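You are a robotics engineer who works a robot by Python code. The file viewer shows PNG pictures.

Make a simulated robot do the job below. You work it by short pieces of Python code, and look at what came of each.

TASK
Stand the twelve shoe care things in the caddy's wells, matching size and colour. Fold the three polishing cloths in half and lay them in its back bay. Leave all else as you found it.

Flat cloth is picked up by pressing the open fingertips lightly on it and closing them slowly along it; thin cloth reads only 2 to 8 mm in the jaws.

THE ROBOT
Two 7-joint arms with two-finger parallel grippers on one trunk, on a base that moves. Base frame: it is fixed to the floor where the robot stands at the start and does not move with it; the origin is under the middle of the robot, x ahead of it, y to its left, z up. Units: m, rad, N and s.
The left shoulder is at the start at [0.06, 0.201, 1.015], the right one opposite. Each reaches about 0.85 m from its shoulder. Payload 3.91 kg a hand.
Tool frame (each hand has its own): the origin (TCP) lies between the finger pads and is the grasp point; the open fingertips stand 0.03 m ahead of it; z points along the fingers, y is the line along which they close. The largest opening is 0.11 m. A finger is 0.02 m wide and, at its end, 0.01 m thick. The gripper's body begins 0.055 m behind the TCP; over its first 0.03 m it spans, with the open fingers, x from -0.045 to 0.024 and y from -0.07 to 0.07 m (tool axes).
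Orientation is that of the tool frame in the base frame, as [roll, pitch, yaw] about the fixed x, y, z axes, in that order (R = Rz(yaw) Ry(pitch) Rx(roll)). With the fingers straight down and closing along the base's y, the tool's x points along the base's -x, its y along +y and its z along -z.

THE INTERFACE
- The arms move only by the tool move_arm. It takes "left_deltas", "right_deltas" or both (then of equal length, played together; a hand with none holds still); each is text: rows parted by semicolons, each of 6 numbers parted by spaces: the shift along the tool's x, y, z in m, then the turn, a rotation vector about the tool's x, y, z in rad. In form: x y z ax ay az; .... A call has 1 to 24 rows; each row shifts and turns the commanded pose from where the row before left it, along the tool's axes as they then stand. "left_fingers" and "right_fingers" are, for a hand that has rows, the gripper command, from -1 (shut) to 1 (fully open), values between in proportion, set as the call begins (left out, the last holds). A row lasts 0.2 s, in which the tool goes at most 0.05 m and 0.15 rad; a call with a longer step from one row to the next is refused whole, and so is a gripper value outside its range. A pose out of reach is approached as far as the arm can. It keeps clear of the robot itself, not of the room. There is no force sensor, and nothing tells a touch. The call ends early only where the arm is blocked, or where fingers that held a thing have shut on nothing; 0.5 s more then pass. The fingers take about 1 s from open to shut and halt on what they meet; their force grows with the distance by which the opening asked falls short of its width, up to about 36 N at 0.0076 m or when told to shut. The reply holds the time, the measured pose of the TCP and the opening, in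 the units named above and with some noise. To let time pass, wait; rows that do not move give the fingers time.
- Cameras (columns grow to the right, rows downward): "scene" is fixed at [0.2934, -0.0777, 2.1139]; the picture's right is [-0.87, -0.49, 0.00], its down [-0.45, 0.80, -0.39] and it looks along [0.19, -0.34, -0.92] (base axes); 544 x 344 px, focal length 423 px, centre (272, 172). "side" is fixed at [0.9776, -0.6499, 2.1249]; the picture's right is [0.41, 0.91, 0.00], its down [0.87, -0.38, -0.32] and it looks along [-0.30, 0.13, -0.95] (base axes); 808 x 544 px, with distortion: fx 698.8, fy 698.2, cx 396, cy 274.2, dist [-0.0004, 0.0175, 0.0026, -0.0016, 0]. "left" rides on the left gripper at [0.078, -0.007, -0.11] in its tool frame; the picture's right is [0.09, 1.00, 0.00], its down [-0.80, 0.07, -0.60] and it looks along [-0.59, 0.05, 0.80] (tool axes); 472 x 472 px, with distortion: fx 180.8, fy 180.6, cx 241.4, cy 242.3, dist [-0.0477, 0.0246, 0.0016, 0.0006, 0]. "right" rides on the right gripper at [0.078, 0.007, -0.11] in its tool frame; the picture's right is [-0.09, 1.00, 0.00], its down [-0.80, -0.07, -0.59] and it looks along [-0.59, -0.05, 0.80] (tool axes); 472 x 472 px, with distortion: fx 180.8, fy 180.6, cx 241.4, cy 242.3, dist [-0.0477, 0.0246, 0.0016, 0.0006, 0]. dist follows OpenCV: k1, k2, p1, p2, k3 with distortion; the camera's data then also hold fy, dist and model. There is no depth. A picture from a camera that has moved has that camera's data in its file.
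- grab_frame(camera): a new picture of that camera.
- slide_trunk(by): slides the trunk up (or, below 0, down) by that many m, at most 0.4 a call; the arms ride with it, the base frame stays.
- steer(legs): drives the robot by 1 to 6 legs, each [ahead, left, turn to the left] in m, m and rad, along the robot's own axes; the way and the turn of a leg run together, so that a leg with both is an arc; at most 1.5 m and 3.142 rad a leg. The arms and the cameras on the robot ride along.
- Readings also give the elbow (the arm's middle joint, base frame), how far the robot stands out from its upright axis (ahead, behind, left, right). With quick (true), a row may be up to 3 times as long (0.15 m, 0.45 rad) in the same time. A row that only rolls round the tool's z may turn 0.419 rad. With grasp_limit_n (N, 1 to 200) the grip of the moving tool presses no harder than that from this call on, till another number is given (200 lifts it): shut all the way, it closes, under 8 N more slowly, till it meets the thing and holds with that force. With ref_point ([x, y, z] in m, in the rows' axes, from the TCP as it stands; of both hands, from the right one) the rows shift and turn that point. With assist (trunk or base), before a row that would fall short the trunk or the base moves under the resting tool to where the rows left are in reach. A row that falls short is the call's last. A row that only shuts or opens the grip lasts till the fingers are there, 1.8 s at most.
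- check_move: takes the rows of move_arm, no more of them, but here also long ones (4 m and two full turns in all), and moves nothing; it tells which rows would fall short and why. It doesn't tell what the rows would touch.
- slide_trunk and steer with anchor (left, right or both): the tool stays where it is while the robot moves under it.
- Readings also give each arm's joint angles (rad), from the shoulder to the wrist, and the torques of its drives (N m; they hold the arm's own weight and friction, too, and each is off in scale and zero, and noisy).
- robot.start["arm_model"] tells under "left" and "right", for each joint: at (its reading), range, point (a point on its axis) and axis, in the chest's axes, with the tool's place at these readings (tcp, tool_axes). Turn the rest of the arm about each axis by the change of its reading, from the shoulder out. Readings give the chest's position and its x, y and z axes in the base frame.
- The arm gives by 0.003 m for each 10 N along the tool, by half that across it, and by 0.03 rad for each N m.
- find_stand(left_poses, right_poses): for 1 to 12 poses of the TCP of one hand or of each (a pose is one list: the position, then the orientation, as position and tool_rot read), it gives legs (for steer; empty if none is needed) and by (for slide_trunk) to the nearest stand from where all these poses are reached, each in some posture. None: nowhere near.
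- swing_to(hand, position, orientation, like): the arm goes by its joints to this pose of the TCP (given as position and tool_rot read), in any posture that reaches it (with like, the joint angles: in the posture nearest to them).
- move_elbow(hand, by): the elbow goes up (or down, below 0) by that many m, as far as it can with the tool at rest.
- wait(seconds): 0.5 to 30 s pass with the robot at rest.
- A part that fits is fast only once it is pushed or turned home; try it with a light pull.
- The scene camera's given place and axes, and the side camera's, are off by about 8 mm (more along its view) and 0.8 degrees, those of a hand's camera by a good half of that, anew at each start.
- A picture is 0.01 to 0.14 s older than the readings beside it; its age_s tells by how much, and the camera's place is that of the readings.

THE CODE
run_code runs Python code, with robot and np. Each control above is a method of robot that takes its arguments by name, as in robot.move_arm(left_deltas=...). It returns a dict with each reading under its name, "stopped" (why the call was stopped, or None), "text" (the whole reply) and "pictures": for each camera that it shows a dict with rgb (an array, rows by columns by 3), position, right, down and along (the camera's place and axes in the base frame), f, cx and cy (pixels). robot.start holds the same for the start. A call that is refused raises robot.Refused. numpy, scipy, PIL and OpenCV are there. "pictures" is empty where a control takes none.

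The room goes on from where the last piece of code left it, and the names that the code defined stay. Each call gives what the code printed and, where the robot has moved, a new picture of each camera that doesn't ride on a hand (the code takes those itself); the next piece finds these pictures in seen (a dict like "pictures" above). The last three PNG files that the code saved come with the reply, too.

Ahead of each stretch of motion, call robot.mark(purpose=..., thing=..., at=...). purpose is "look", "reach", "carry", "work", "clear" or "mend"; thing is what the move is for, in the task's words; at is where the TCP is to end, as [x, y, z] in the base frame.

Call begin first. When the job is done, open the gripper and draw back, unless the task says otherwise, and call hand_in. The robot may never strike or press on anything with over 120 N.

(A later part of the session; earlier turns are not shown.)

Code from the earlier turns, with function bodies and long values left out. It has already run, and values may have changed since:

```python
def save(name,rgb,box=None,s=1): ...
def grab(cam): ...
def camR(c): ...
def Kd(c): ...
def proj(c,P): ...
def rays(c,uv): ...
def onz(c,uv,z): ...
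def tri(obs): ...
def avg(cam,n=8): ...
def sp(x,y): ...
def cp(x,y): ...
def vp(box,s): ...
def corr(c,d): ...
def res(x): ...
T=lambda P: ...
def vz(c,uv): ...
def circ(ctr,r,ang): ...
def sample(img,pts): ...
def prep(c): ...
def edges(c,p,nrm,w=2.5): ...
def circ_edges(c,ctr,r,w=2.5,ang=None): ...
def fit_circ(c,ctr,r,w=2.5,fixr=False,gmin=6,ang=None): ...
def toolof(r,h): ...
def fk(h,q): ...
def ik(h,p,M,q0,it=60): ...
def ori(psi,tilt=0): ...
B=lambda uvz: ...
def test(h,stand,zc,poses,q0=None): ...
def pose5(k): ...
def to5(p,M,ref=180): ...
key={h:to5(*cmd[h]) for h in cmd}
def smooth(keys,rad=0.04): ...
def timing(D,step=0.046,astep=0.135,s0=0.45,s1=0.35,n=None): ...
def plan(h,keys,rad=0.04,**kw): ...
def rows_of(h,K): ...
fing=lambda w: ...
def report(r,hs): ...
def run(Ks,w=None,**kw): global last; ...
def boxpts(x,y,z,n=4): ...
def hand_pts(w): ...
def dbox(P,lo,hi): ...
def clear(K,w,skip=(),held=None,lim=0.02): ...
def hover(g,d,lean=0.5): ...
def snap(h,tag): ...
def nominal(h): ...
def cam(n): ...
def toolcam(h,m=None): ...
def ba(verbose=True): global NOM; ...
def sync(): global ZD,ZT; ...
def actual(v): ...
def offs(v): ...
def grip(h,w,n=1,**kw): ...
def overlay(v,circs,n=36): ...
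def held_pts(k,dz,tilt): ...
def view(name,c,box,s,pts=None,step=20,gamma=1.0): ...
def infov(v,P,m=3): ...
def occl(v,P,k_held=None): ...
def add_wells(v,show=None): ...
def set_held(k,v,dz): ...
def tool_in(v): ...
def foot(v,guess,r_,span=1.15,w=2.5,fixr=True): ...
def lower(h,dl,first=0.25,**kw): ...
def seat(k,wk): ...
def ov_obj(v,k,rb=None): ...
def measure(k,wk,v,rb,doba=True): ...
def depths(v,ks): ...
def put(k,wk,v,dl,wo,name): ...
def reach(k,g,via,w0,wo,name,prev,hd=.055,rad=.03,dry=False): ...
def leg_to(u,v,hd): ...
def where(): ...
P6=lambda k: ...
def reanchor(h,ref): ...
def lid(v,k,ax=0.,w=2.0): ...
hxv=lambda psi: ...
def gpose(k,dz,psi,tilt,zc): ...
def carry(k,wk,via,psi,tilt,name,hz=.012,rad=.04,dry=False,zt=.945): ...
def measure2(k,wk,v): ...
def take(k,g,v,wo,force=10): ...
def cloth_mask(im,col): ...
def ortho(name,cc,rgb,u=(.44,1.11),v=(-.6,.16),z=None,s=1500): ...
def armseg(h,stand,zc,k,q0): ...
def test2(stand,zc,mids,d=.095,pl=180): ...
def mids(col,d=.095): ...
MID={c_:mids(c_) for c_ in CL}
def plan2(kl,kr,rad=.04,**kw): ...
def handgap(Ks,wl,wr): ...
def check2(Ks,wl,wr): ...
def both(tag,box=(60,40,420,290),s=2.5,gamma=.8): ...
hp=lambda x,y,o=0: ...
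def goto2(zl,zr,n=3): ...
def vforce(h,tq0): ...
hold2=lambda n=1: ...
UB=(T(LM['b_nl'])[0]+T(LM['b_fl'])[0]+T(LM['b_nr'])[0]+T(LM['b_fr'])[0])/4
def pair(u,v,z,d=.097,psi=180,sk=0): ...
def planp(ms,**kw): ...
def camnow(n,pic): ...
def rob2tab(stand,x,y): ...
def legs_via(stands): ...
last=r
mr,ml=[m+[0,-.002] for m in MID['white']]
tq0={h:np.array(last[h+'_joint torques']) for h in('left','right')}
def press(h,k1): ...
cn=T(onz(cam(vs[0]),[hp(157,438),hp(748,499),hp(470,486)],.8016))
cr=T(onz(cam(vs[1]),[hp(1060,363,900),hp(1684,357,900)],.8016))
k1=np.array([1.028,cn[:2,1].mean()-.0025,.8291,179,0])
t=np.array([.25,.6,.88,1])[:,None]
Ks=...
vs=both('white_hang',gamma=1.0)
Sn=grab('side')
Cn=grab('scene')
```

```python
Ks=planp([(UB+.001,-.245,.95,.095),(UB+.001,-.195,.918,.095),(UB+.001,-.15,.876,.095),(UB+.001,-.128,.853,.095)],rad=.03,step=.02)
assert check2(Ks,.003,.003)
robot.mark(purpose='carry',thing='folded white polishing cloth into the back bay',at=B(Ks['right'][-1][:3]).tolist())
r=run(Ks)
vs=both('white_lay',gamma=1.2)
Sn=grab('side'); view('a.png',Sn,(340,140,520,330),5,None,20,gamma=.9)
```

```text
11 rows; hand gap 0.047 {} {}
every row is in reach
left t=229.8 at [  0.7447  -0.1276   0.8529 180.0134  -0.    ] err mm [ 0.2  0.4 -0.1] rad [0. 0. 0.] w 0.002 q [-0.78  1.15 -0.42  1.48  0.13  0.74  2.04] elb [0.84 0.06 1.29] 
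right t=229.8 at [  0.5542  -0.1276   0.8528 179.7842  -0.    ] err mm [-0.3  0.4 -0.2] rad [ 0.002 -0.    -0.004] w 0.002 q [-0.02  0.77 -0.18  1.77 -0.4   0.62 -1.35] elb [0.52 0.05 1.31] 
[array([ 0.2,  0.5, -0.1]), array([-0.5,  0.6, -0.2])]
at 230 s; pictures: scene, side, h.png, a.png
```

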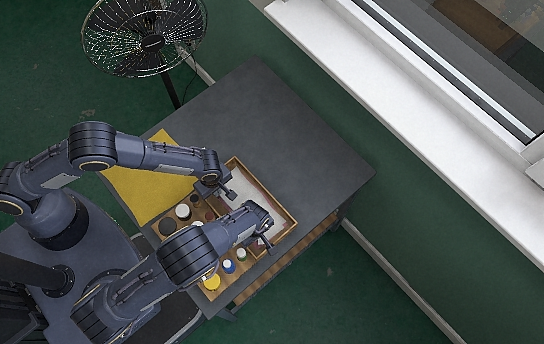

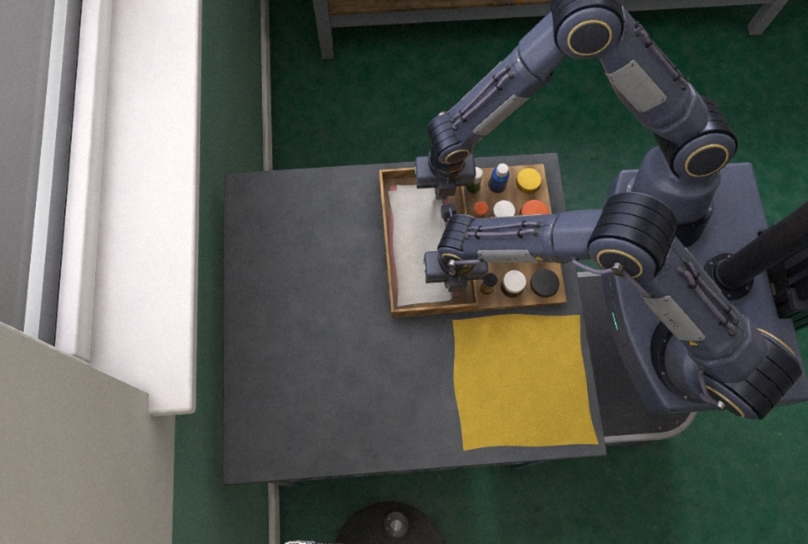

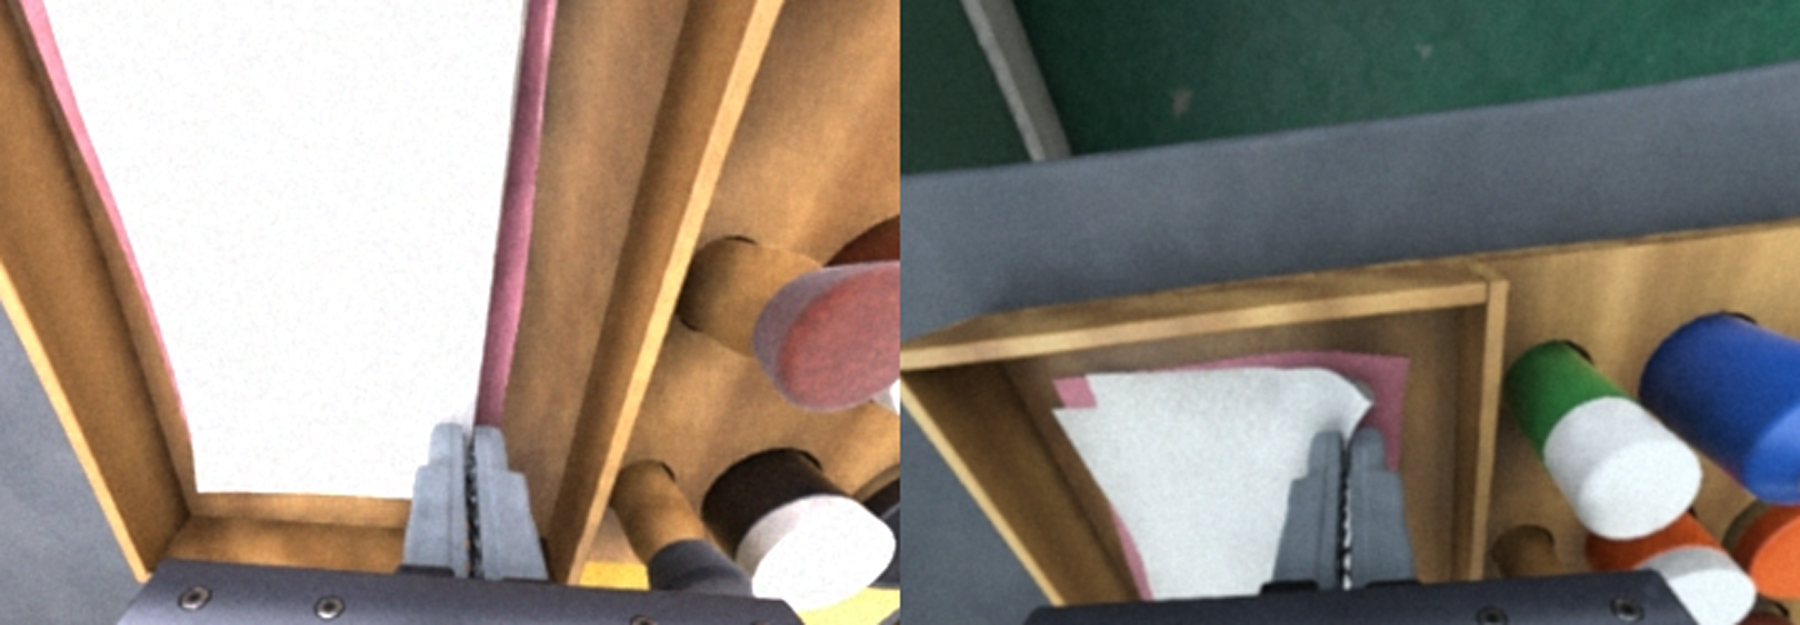

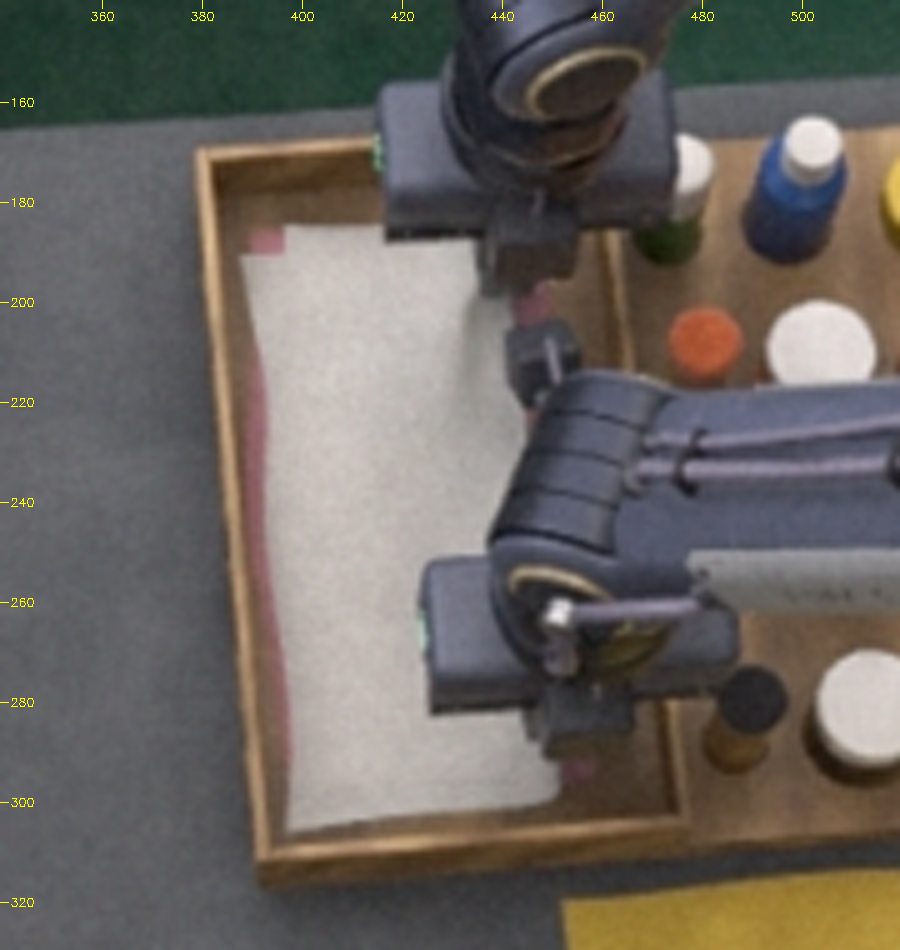

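```python
robot.mark(purpose='clear',thing='white polishing cloth',at=B(key['right'][:3]+[0,.014,.05]).tolist())
r=run(hold2(),{'left':.019,'right':.019})
vs=both('white_open',gamma=1.2)
def nudge(): return {h:key[h]+np.array([[0,.007,.001,0,0],[0,.013,.003,0,0],[0,.0155,.012,0,0],[0,.0145,.032,0,0]]) for h in('left','right')}
def chain(K1,kl,kr,**kw):
    a,b=key['left'].copy(),key['right'].copy(); key['left'],key['right']=K1['left'][-1],K1['right'][-1]; K2=plan2(kl,kr,**kw); key['left'],key['right']=a,b; return K2
mr,ml=[m+[0,-.0005] for m in MID['yellow']]; ml=ml+[-.001,0]
K1=nudge(); kl,kr=key['left'].copy(),key['right'].copy()
K2=chain(K1,[kl+[0,.012,.085,0,0]],[kr+[0,.012,.085,0,0]],s0=.6,s1=.9)
Ks={h:np.r_[K1[h],K2[h][:1]] for h in K1}
assert check2(Ks,.019,.019)
K3=chain(Ks,[kl+[.012,.012,.09,0,0],[*(ml+[-.02,-.005]),.935,179,0],[*ml,.852,179,0]],[kr+[.012,.012,.09,0,0],[*(mr+[-.02,-.005]),.935,179,0],[*mr,.841,179,0]],s0=.6)
Kall={h:np.r_[Ks[h],K3[h]] for h in Ks}; print(len(Kall['left']),handgap(K3,.05,.05),clear(K3['left'],.05),clear(K3['right'],.05))
print(robot.check_move(left_deltas=rows_of('left',Kall['left']),right_deltas=rows_of('right',Kall['right']))['text'])
```

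```text
left t=231.2 at [  0.7445  -0.1279   0.8523 180.0136   0.1146] err mm [-0.   0.1 -0.7] rad [ 0.002 -0.002  0.   ] w 0.019 q [-0.78  1.16 -0.42  1.47  0.13  0.75  2.04] elb [0.84 0.06 1.29] 
right t=231.2 at [  0.554   -0.1278   0.8528 179.7846   0.1146] err mm [-0.6  0.2 -0.2] rad [ 0.004 -0.002 -0.004] w 0.019 q [-0.02  0.77 -0.17  1.76 -0.4   0.62 -1.35] elb [0.52 0.05 1.31] 
[array([ 0. ,  0.1, -0.7]), array([-0.6,  0.4, -0.2])]
5 rows; hand gap 0.047 {('finger', 'bayL'): (np.float64(0.0024), 2.0), ('finger', 'dk'): (np.float64(0.0165), 2.0)} {('finger', 'bayL'): (np.float64(0.0024), 2.0), ('finger', 'g'): (np.float64(0.0153), 2.0)}
every row is in reach
15 0.046 {} {}
every row is in reach
at 231 s; pictures: scene, side, h.png
```

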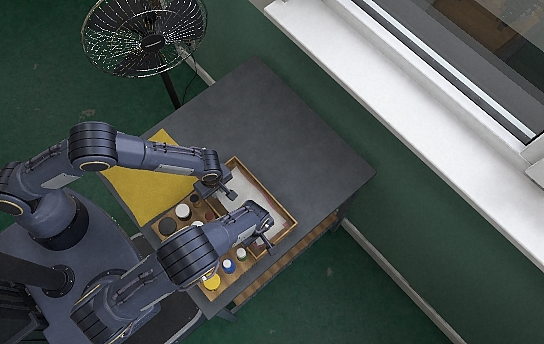

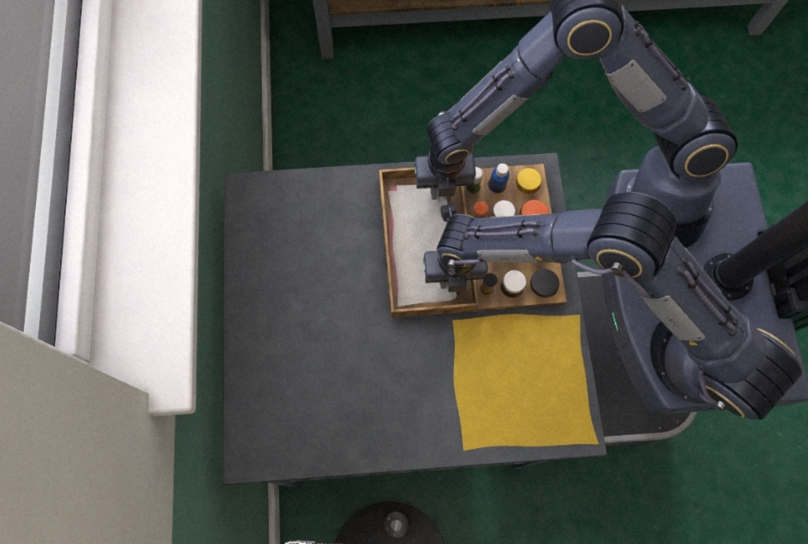

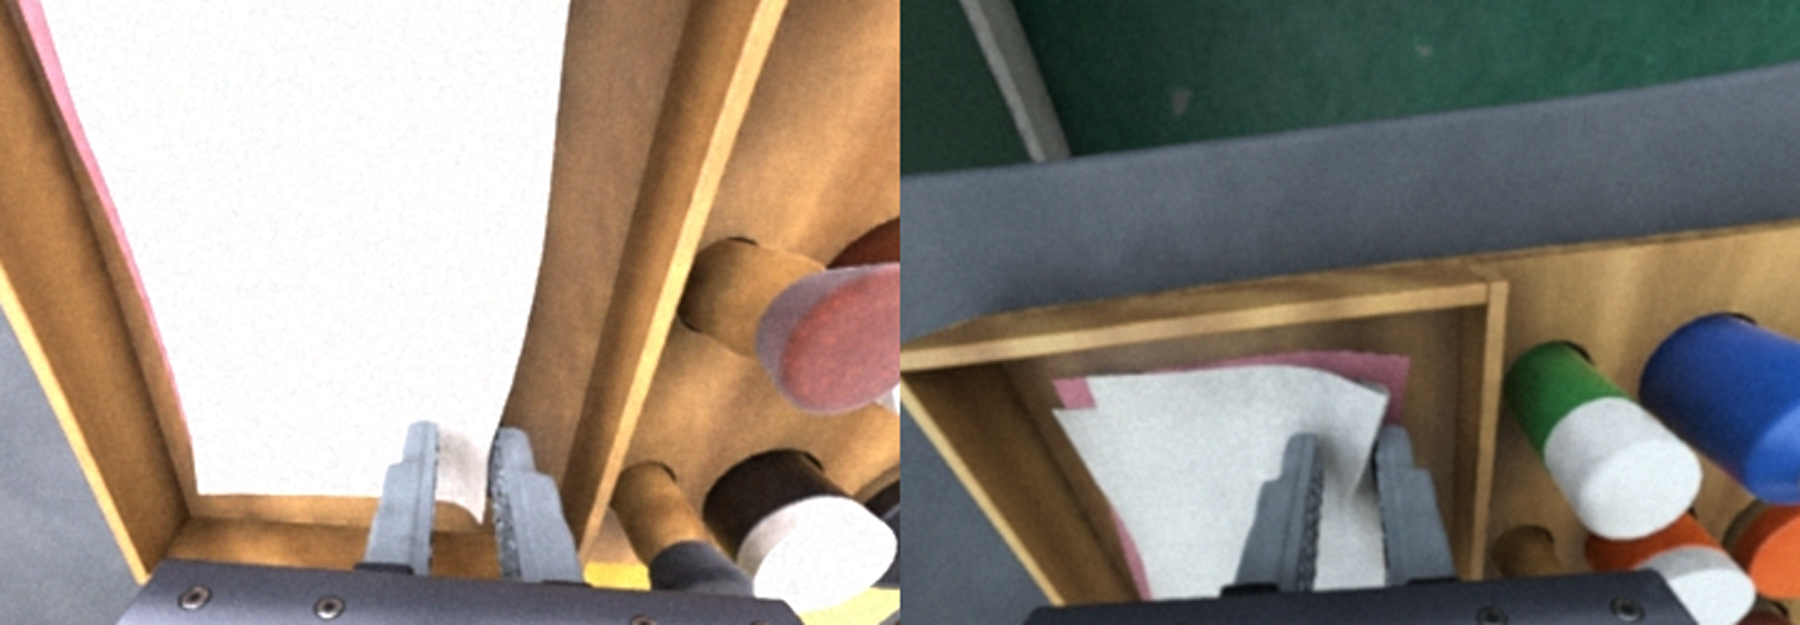

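```python
r=run(Ks)
robot.mark(purpose='reach',thing='yellow polishing cloth, both ends of its middle line',at=B([*mr,.83]).tolist())
r=run(K3,{'left':.046,'right':.051})
vs=both('yel_hov',gamma=1.2); tq0={h:np.array(last[h+'_joint torques']) for h in('left','right')}
Sn=grab('side'); Cn=grab('scene'); view('a.png',Sn,(340,140,520,330),5,None,20,gamma=.9); view('b.png',Cn,(180,130,330,280),6,None,20,gamma=.9)
```

```text
left t=232.7 at [  0.7445  -0.1142   0.9084 180.0134   0.    ] err mm [-0.   0.4  0.1] rad [0.002 0.    0.   ] w 0.019 q [-0.85  1.03 -0.45  1.52  0.12  0.84  2.06] elb [0.85 0.09 1.32] 
right t=232.7 at [  0.5539  -0.114    0.9086 179.7846   0.1146] err mm [-0.6  0.6  0.3] rad [ 0.004 -0.002 -0.004] w 0.019 q [-0.05  0.61 -0.16  1.82 -0.39  0.73 -1.35] elb [0.51 0.09 1.35] 
left t=235.8 at [  1.0315  -0.0116   0.852  178.9252   0.2865] err mm [ 0.3 -0.5  0. ] rad [ 0.002 -0.005 -0.001] w 0.046 q [-0.34  0.68 -0.56  2.2  -0.04  0.3   1.48] elb [1.02 0.08 1.36] 
right t=235.8 at [  0.8424  -0.0085   0.8406 179.3257   0.1146] err mm [ 0.2 -0.8 -0.4] rad [-0.002 -0.002  0.006] w 0.051 q [-0.74  1.01 -0.11  1.89 -0.38  0.5  -0.54] elb [0.71 0.07 1.32] 
[array([ 0.3, -0.5,  0. ]), array([ 0.1, -0.7, -0.5])]
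at 236 s; pictures: scene, side, h.png, a.png, b.png
```

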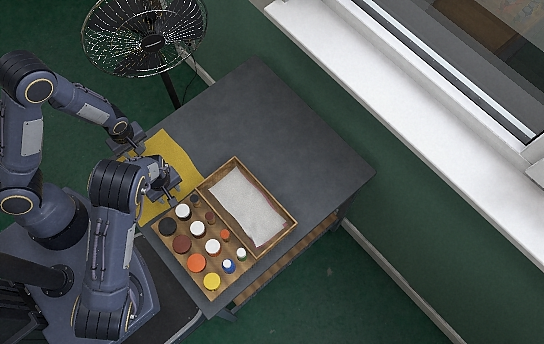

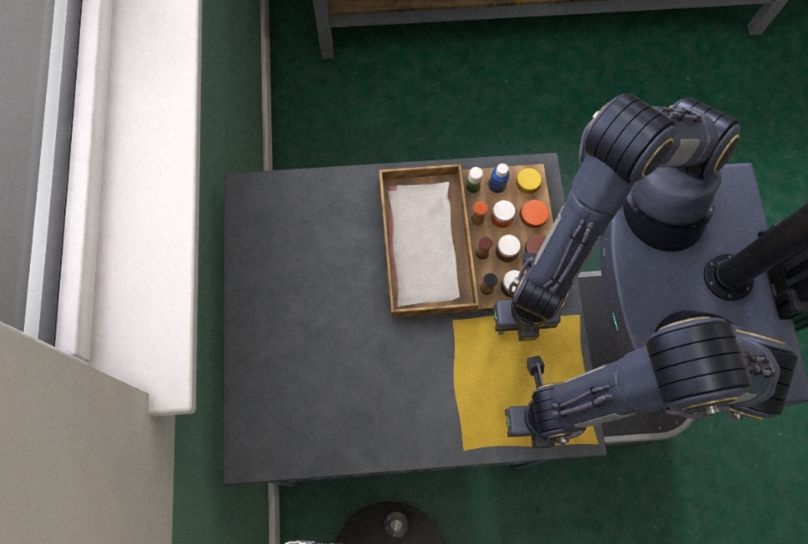

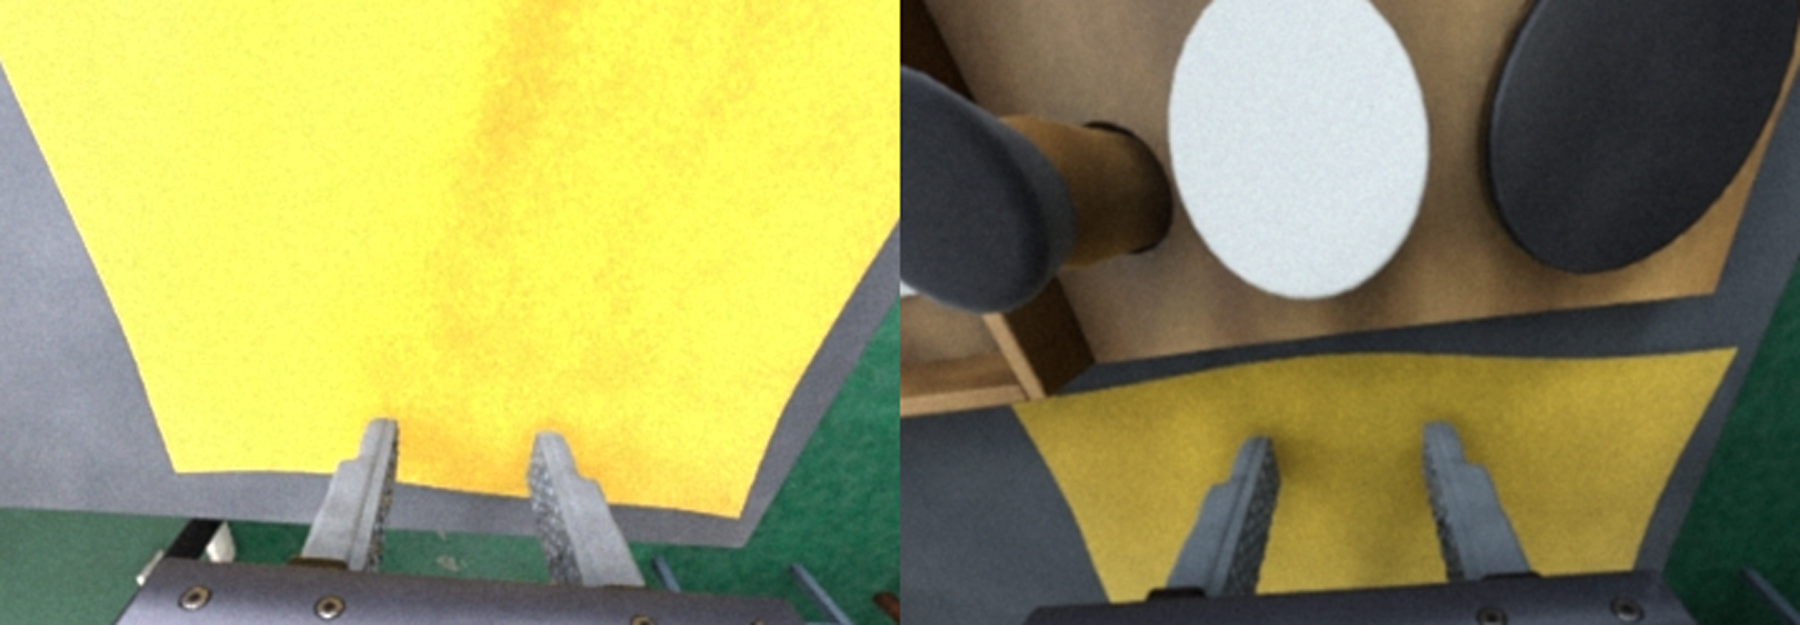

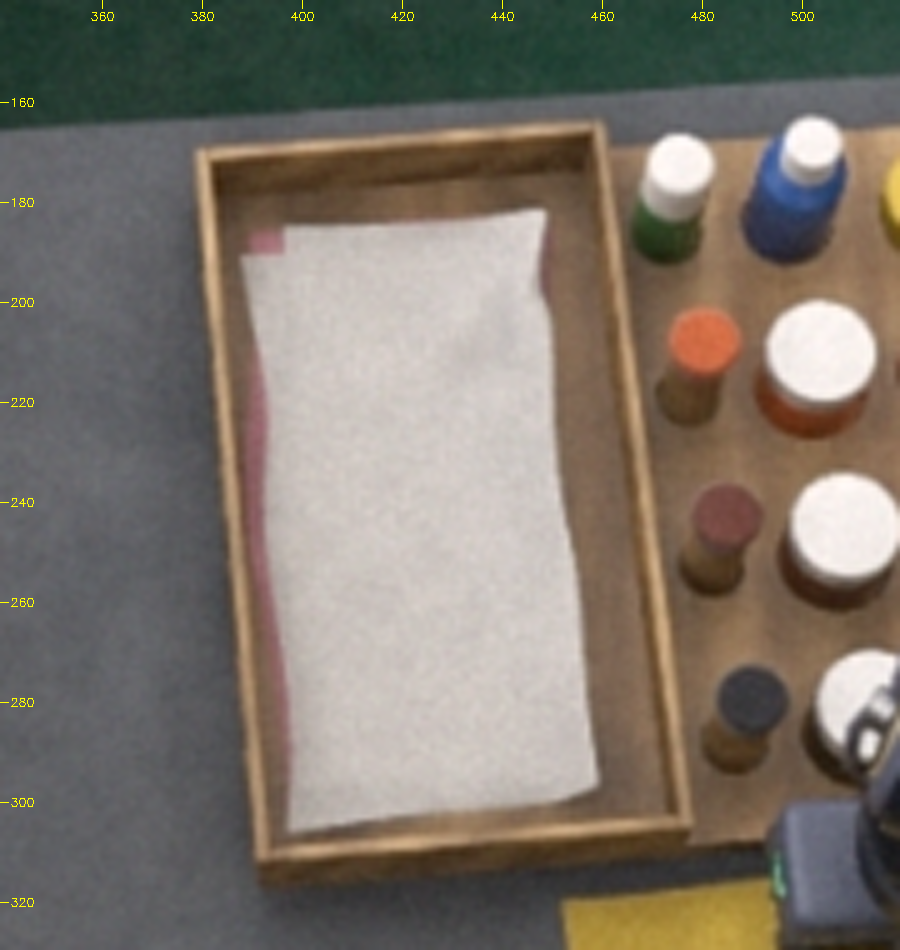

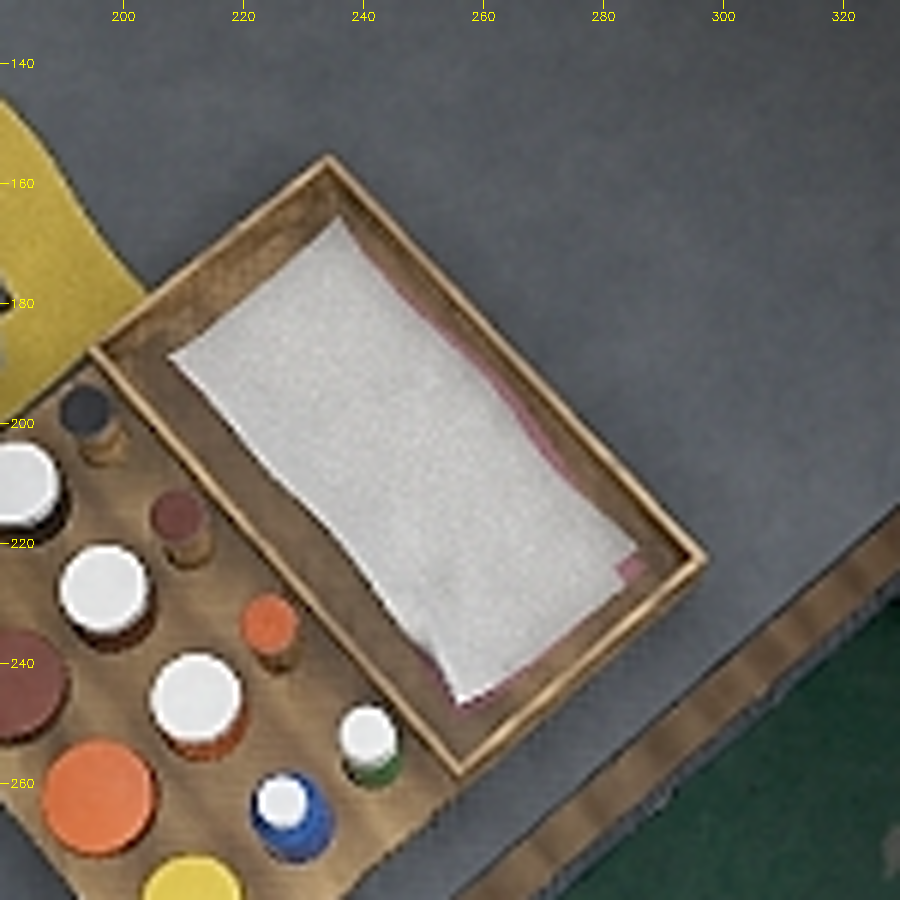

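```python
robot.mark(purpose='work',thing='yellow polishing cloth: pinch its middle line',at=B([*mr,.831]).tolist())
press('right',[mr[0],-.005,.8293,179,0]); print(round(vforce('right',tq0),1))
r=grip('right',0,grasp_limit_n=7)
vs=both('yel_pinch',gamma=1.2)
```

```text
right t=236.5 at [  0.8429  -0.0054   0.8311 179.2111   0.1146] err mm [ 0.7 -0.4  1.8] rad [-0.002 -0.002  0.004] w 0.0511 q [-0.74  1.03 -0.12  1.89 -0.38  0.47 -0.53] elb [0.72 0.07 1.32] 
5.1
right t=240.9 at [  0.8428  -0.0055   0.8311 178.9821  -0.    ] err mm [ 0.6 -0.5  1.8] rad [-0.002  0.    -0.   ] w 0.0021 q [-0.74  1.03 -0.12  1.89 -0.38  0.47 -0.53] elb [0.72 0.07 1.32] 
[array([ 0. , -0.4, -0.5]), array([ 0.5, -0.3,  1.7])]
at 241 s; pictures: scene, side, h.png
```

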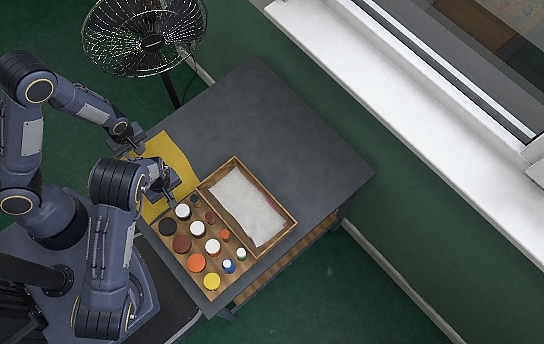

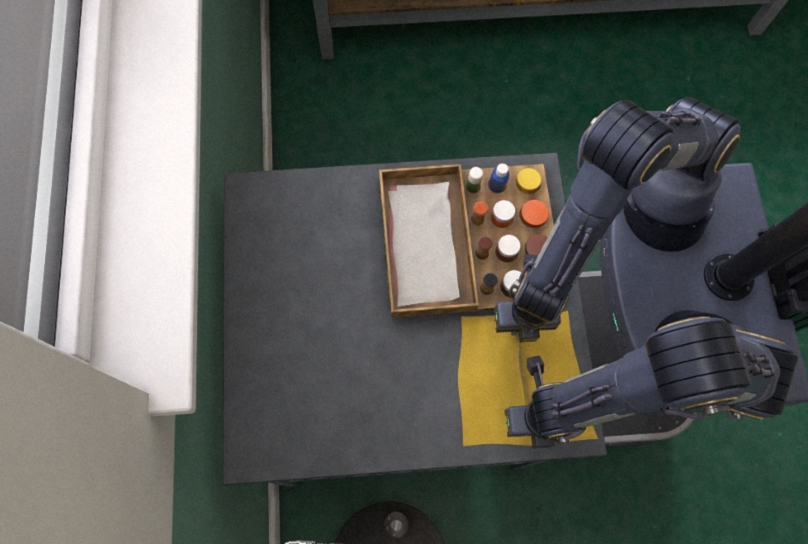

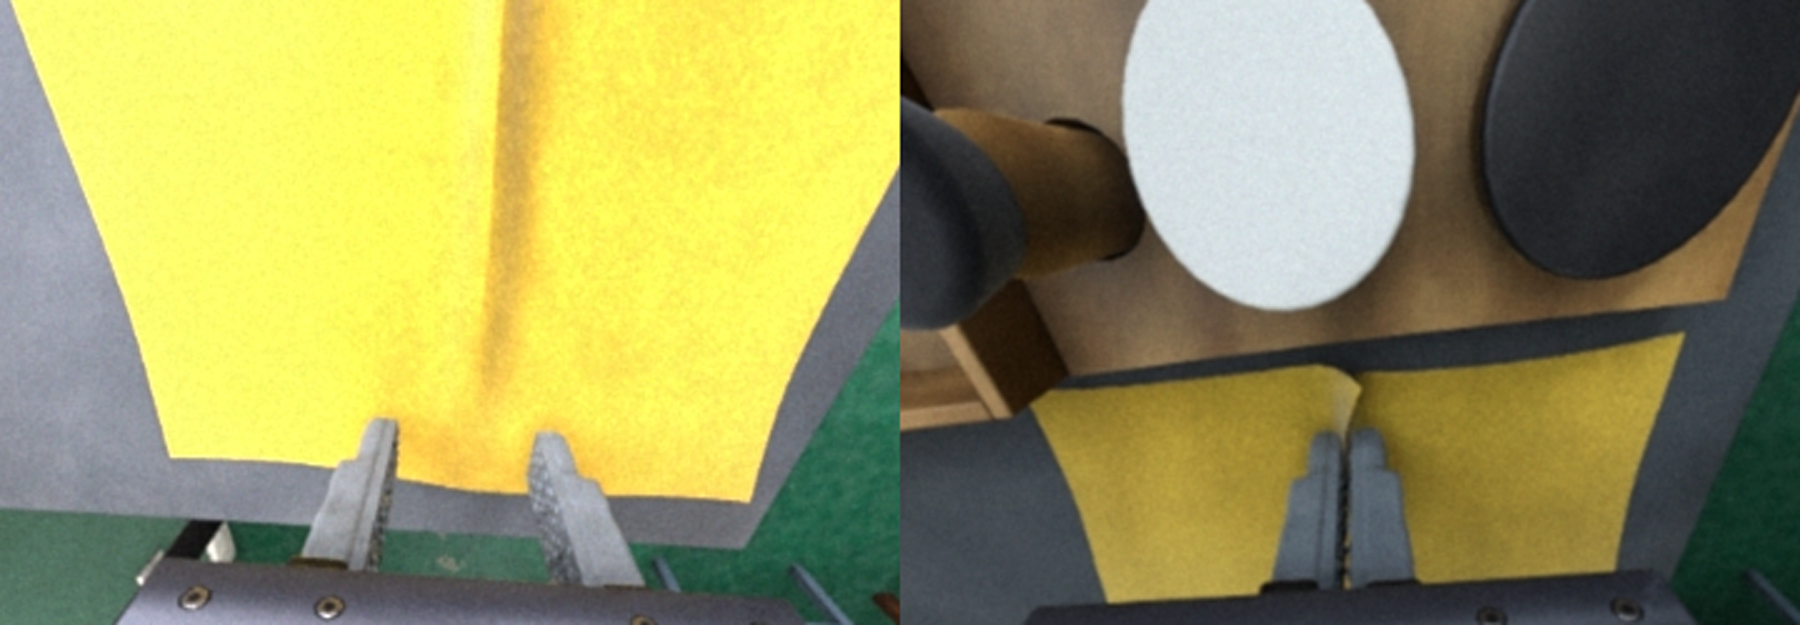

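```python
print(key)
cn=T(onz(cam(vs[0]),[hp(170,458),hp(751,502)],.8016)); print(cn)
vs=both('y_pre_left')
```

```text
{'left': array([  1.0312,  -0.0111,   0.852 , 179.    ,   0.    ]), 'right': array([  0.8422,  -0.005 ,   0.8293, 179.    ,   0.    ])}
[[ 1.0548 -0.1321  0.8016]
 [ 1.0597  0.1201  0.8016]]
[array([ 0. , -0.4, -0.5]), array([ 0.5, -0.3,  1.7])]
at 241 s; pictures: h.png
```

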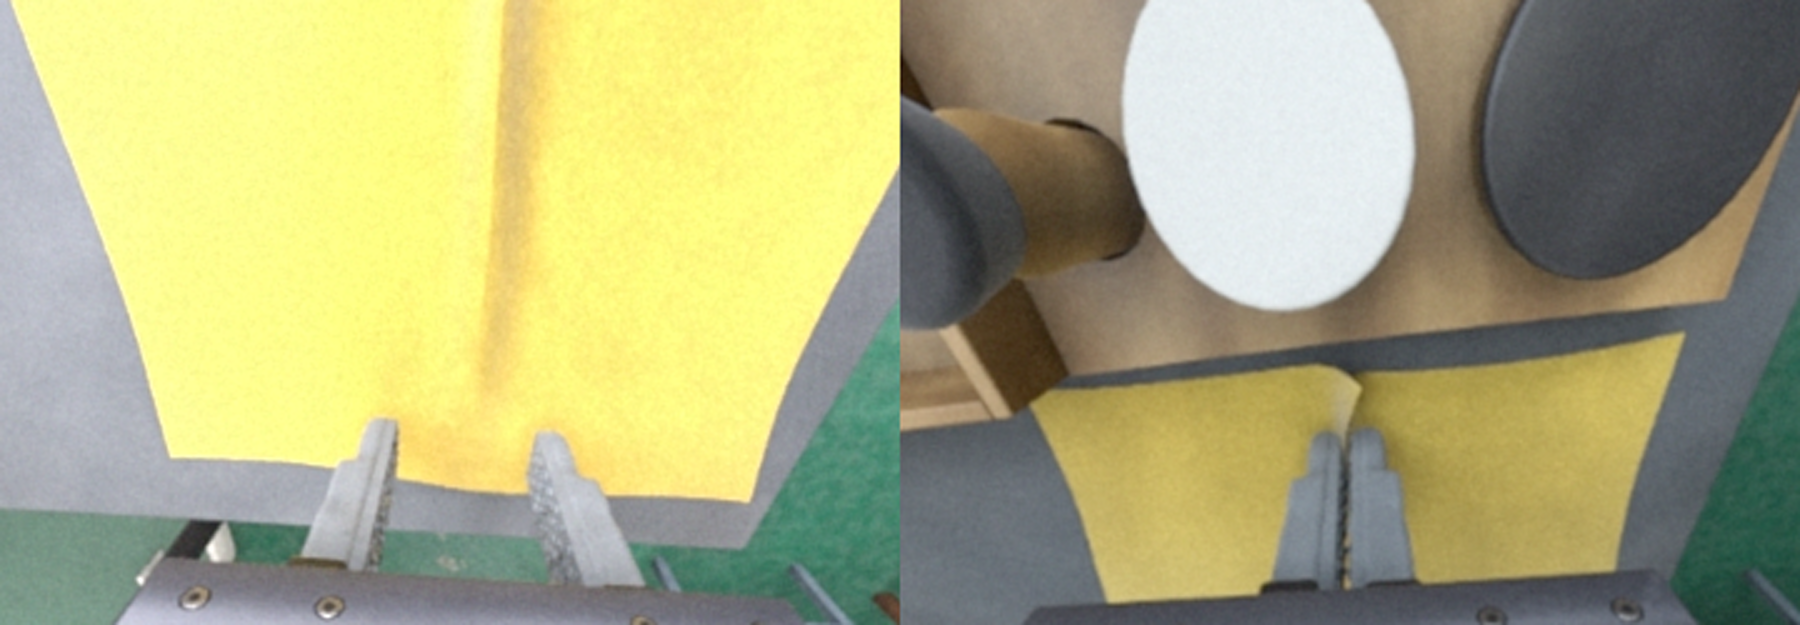

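```python
k1=np.array([1.029,cn[:,1].mean()-0.002,0.8291,179,0])
robot.mark(purpose='reach',thing='yellow polishing cloth',at=B(k1[:3]).tolist())
KL=key['left']+(k1-key['left'])*np.array([[.7,.7,.35,1,1],[1,1,.68,1,1],[1,1,.9,1,1],[1,1,1,1,1]])
KR=key['right']+np.array([0,0,.014,0,0])*np.array([[.3],[.6],[.85],[1]])
r=run({'left':KL,'right':KR})
print(vforce('left',tq0) if not isinstance(tq0,dict) else vforce('left',tq0['left']))
```

```text
left t=242.2 at [  1.029   -0.0083   0.8313 178.9814   0.4011] err mm [ 0.  -0.3  2.2] rad [-0.002 -0.007 -0.   ] w 0.0461 q [-0.3   0.75 -0.53  2.2  -0.02  0.22  1.48] elb [1.02 0.06 1.34] 
right t=242.2 at [  0.8426  -0.0055   0.8432 179.0965   0.1146] err mm [ 0.4 -0.5 -0.1] rad [-0.002 -0.002  0.002] w 0.002 q [-0.74  1.   -0.11  1.89 -0.38  0.5  -0.53] elb [0.71 0.07 1.32] 
Traceback (most recent call last):
  File "code78", line 6, in <module>
    print(vforce('left',tq0) if not isinstance(tq0,dict) else vforce('left',tq0['left']))
                                                              ~~~~~~^^^^^^^^^^^^^^^^^^^^
  File "code58", line 9, in vforce
    d=np.array(last[h+'_joint torques'])-tq0[h]; return -(J@d)/(J@J)
                                         ~~~^^^
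IndexError: only integers, slices (`:`), ellipsis (`...`), numpy.newaxis (`None`) and integer or boolean arrays are valid indices
at 242 s; pictures: scene, side
```

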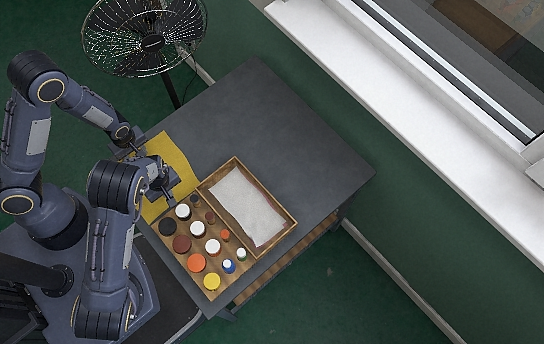

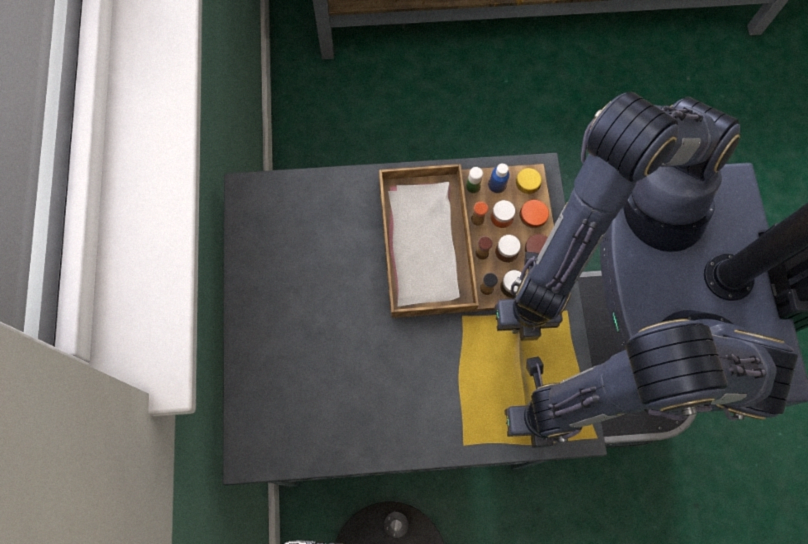

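```python
print(vforce('left',tq0))
r=grip('left',0,grasp_limit_n=7)
vs=both('y_pinch_left')
```

```text
3.3215676594722274
left t=246.5 at [  1.0288  -0.0091   0.8313 179.0957   0.1719] err mm [-0.2 -1.1  2.2] rad [-0.006 -0.003  0.002] w 0.002 q [-0.3   0.74 -0.53  2.2  -0.02  0.22  1.48] elb [1.02 0.06 1.34] 
[array([-0.3, -1.1,  2.2]), array([ 0.1, -0.6, -0.1])]
at 247 s; pictures: scene, side, h.png
```

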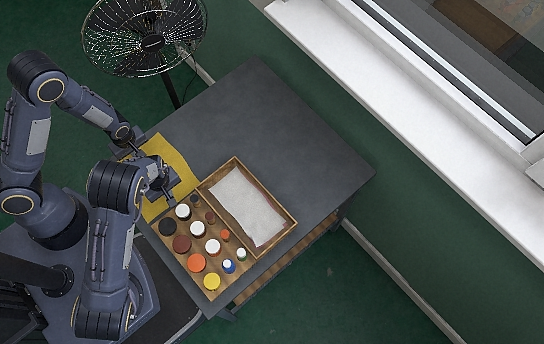

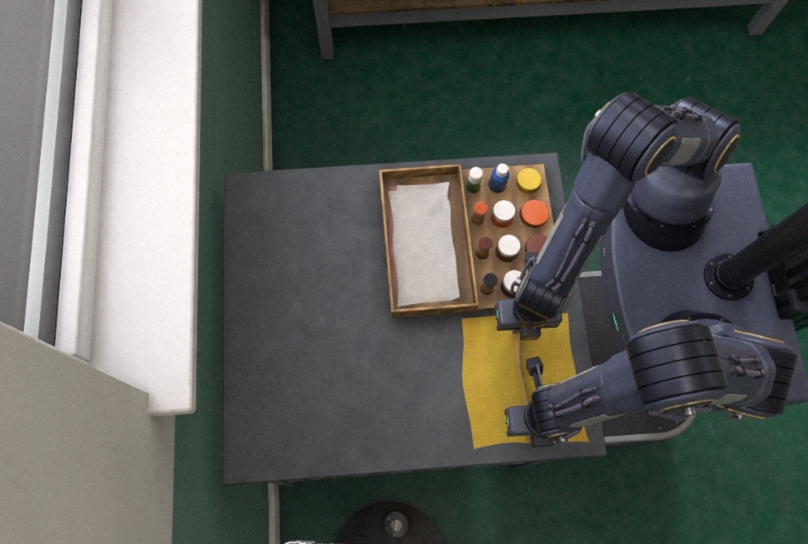

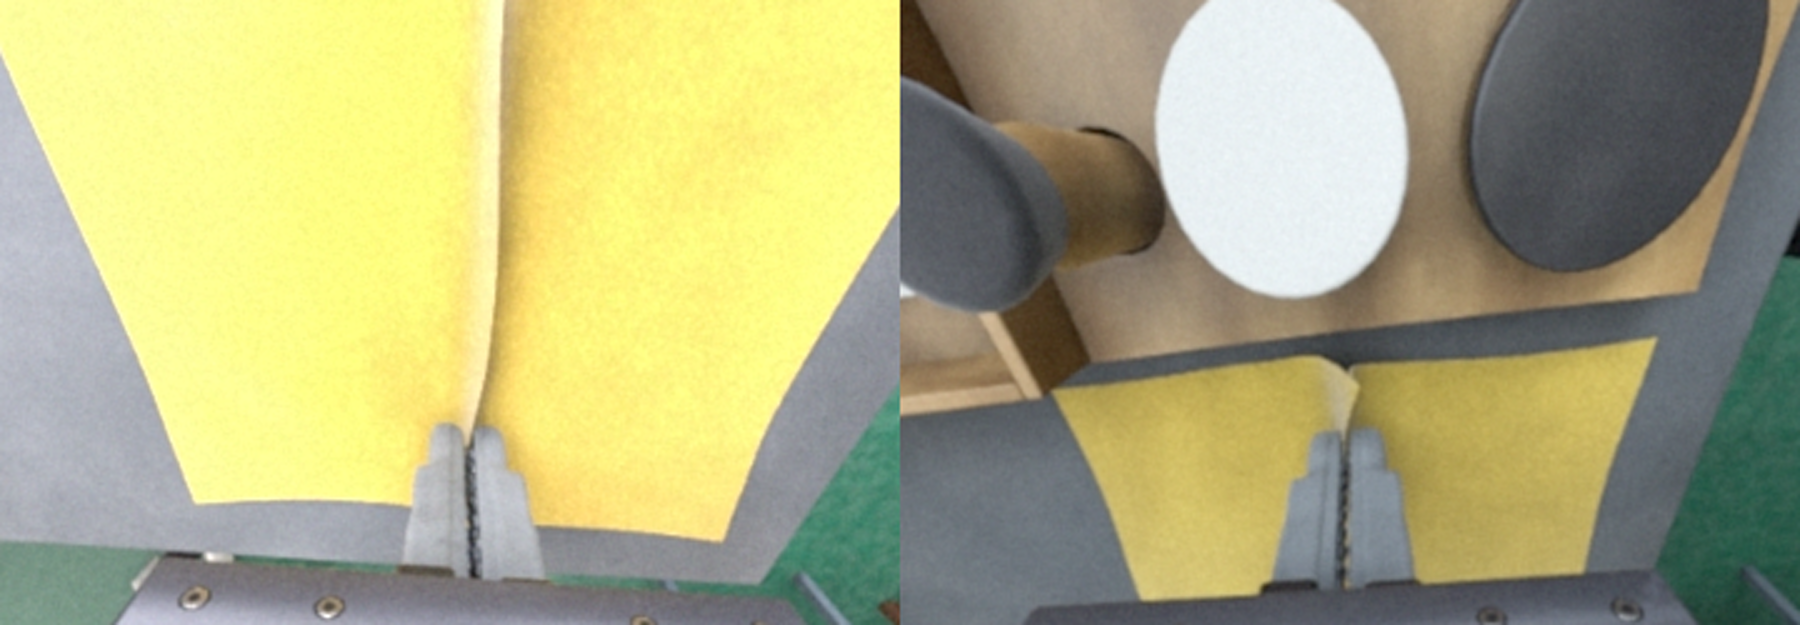

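```python
ms=[(0.938,-0.007,0.875,0.0935,179),(0.952,-0.008,0.958,0.095,179)]
K1=planp(ms,rad=.03,step=.022)
print(check2(K1,.002,.002))
ms2=[(0.952,-0.285,0.958,.095,179),(0.86,-0.303,0.958,.095,179),(0.75,-0.300,0.958,.095,179),(UB+0.002,-0.286,0.958,.095,179)]
Kall=planp(ms+ms2,rad=.04,step=.03)
print(len(Kall['left'])); print(np.round(Kall['right'],3))
print(check2(Kall,.002,.002))
```

```text
8 rows; hand gap 0.044 {} {}
every row is in reach
True
25
[[  0.843  -0.006   0.856 179.      0.   ]
 [  0.845  -0.007   0.876 179.      0.   ]
 [  0.849  -0.007   0.903 179.      0.   ]
 [  0.853  -0.009   0.931 179.      0.   ]
 [  0.856  -0.025   0.953 179.      0.   ]
 [  0.857  -0.053   0.958 179.      0.   ]
 [  0.857  -0.082   0.958 179.      0.   ]
 [  0.857  -0.111   0.958 179.      0.   ]
 [  0.857  -0.14    0.958 179.      0.   ]
 [  0.857  -0.169   0.958 179.      0.   ]
 [  0.857  -0.198   0.958 179.      0.   ]
 [  0.857  -0.226   0.958 179.      0.   ]
 [  0.856  -0.255   0.958 179.      0.   ]
 [  0.844  -0.281   0.958 179.      0.   ]
 [  0.818  -0.293   0.958 179.      0.   ]
 [  0.789  -0.298   0.958 179.      0.   ]
 [  0.761  -0.301   0.958 179.      0.   ]
 [  0.732  -0.302   0.958 179.      0.   ]
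 [  0.703  -0.301   0.958 179.      0.   ]
 [  0.674  -0.3     0.958 179.      0.   ]
 [  0.645  -0.298   0.958 179.      0.   ]
 [  0.616  -0.295   0.958 179.      0.   ]
 [  0.589  -0.291   0.958 179.      0.   ]
 [  0.569  -0.288   0.958 179.      0.   ]
 [  0.556  -0.286   0.958 179.      0.   ]]
25 rows; hand gap 0.044 {} {}
every row is in reach
True
at 247 s; pictures: scene, side
```

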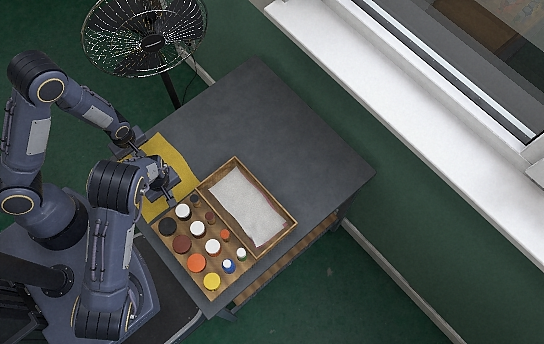

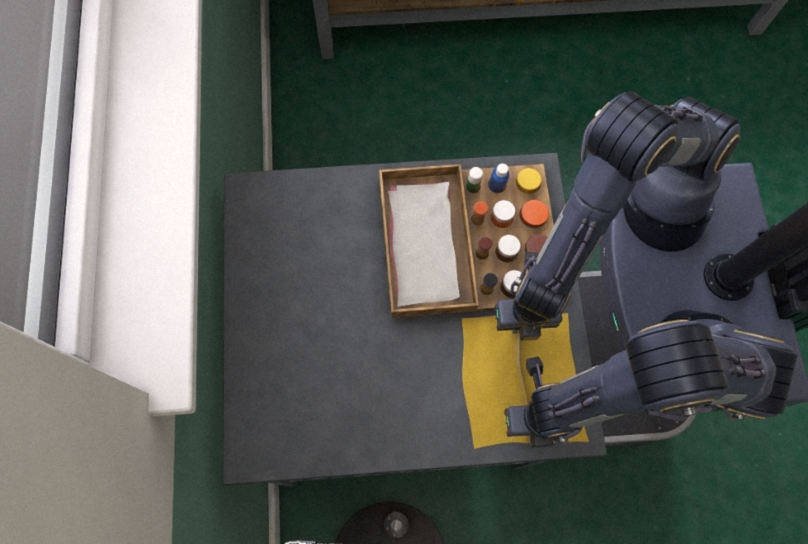

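```python
Kall=planp(ms+ms2,rad=.04,step=.0315)
print(len(Kall['left']))
robot.mark(purpose='work',thing='yellow polishing cloth',at=B(Kall['right'][-1][:3]).tolist())
r=run(Kall,grasp_limit_n=15)
vs=both('y_behind',box=(0,0,472,330),s=1.9)
```

```text
24
left t=252.6 at [  0.7451  -0.2861   0.9574 179.2108  -0.2865] err mm [-0.4 -0.1 -0.6] rad [0.002 0.005 0.004] w 0.002 q [-0.55  1.35 -0.45  0.56  0.13  1.41  1.94] elb [0.86 0.   1.21] 
right t=252.6 at [  0.5549  -0.2859   0.9574 179.0962   0.2865] err mm [-0.7  0.1 -0.6] rad [-0.002 -0.005  0.002] w 0.002 q [-0.    0.95 -0.05  0.98 -0.33  1.22 -1.47] elb [0.53 0.01 1.27] 
[array([-0.4, -0. , -0.6]), array([-0.8,  0.2, -0.7])]
at 253 s; pictures: scene, side, h.png
```

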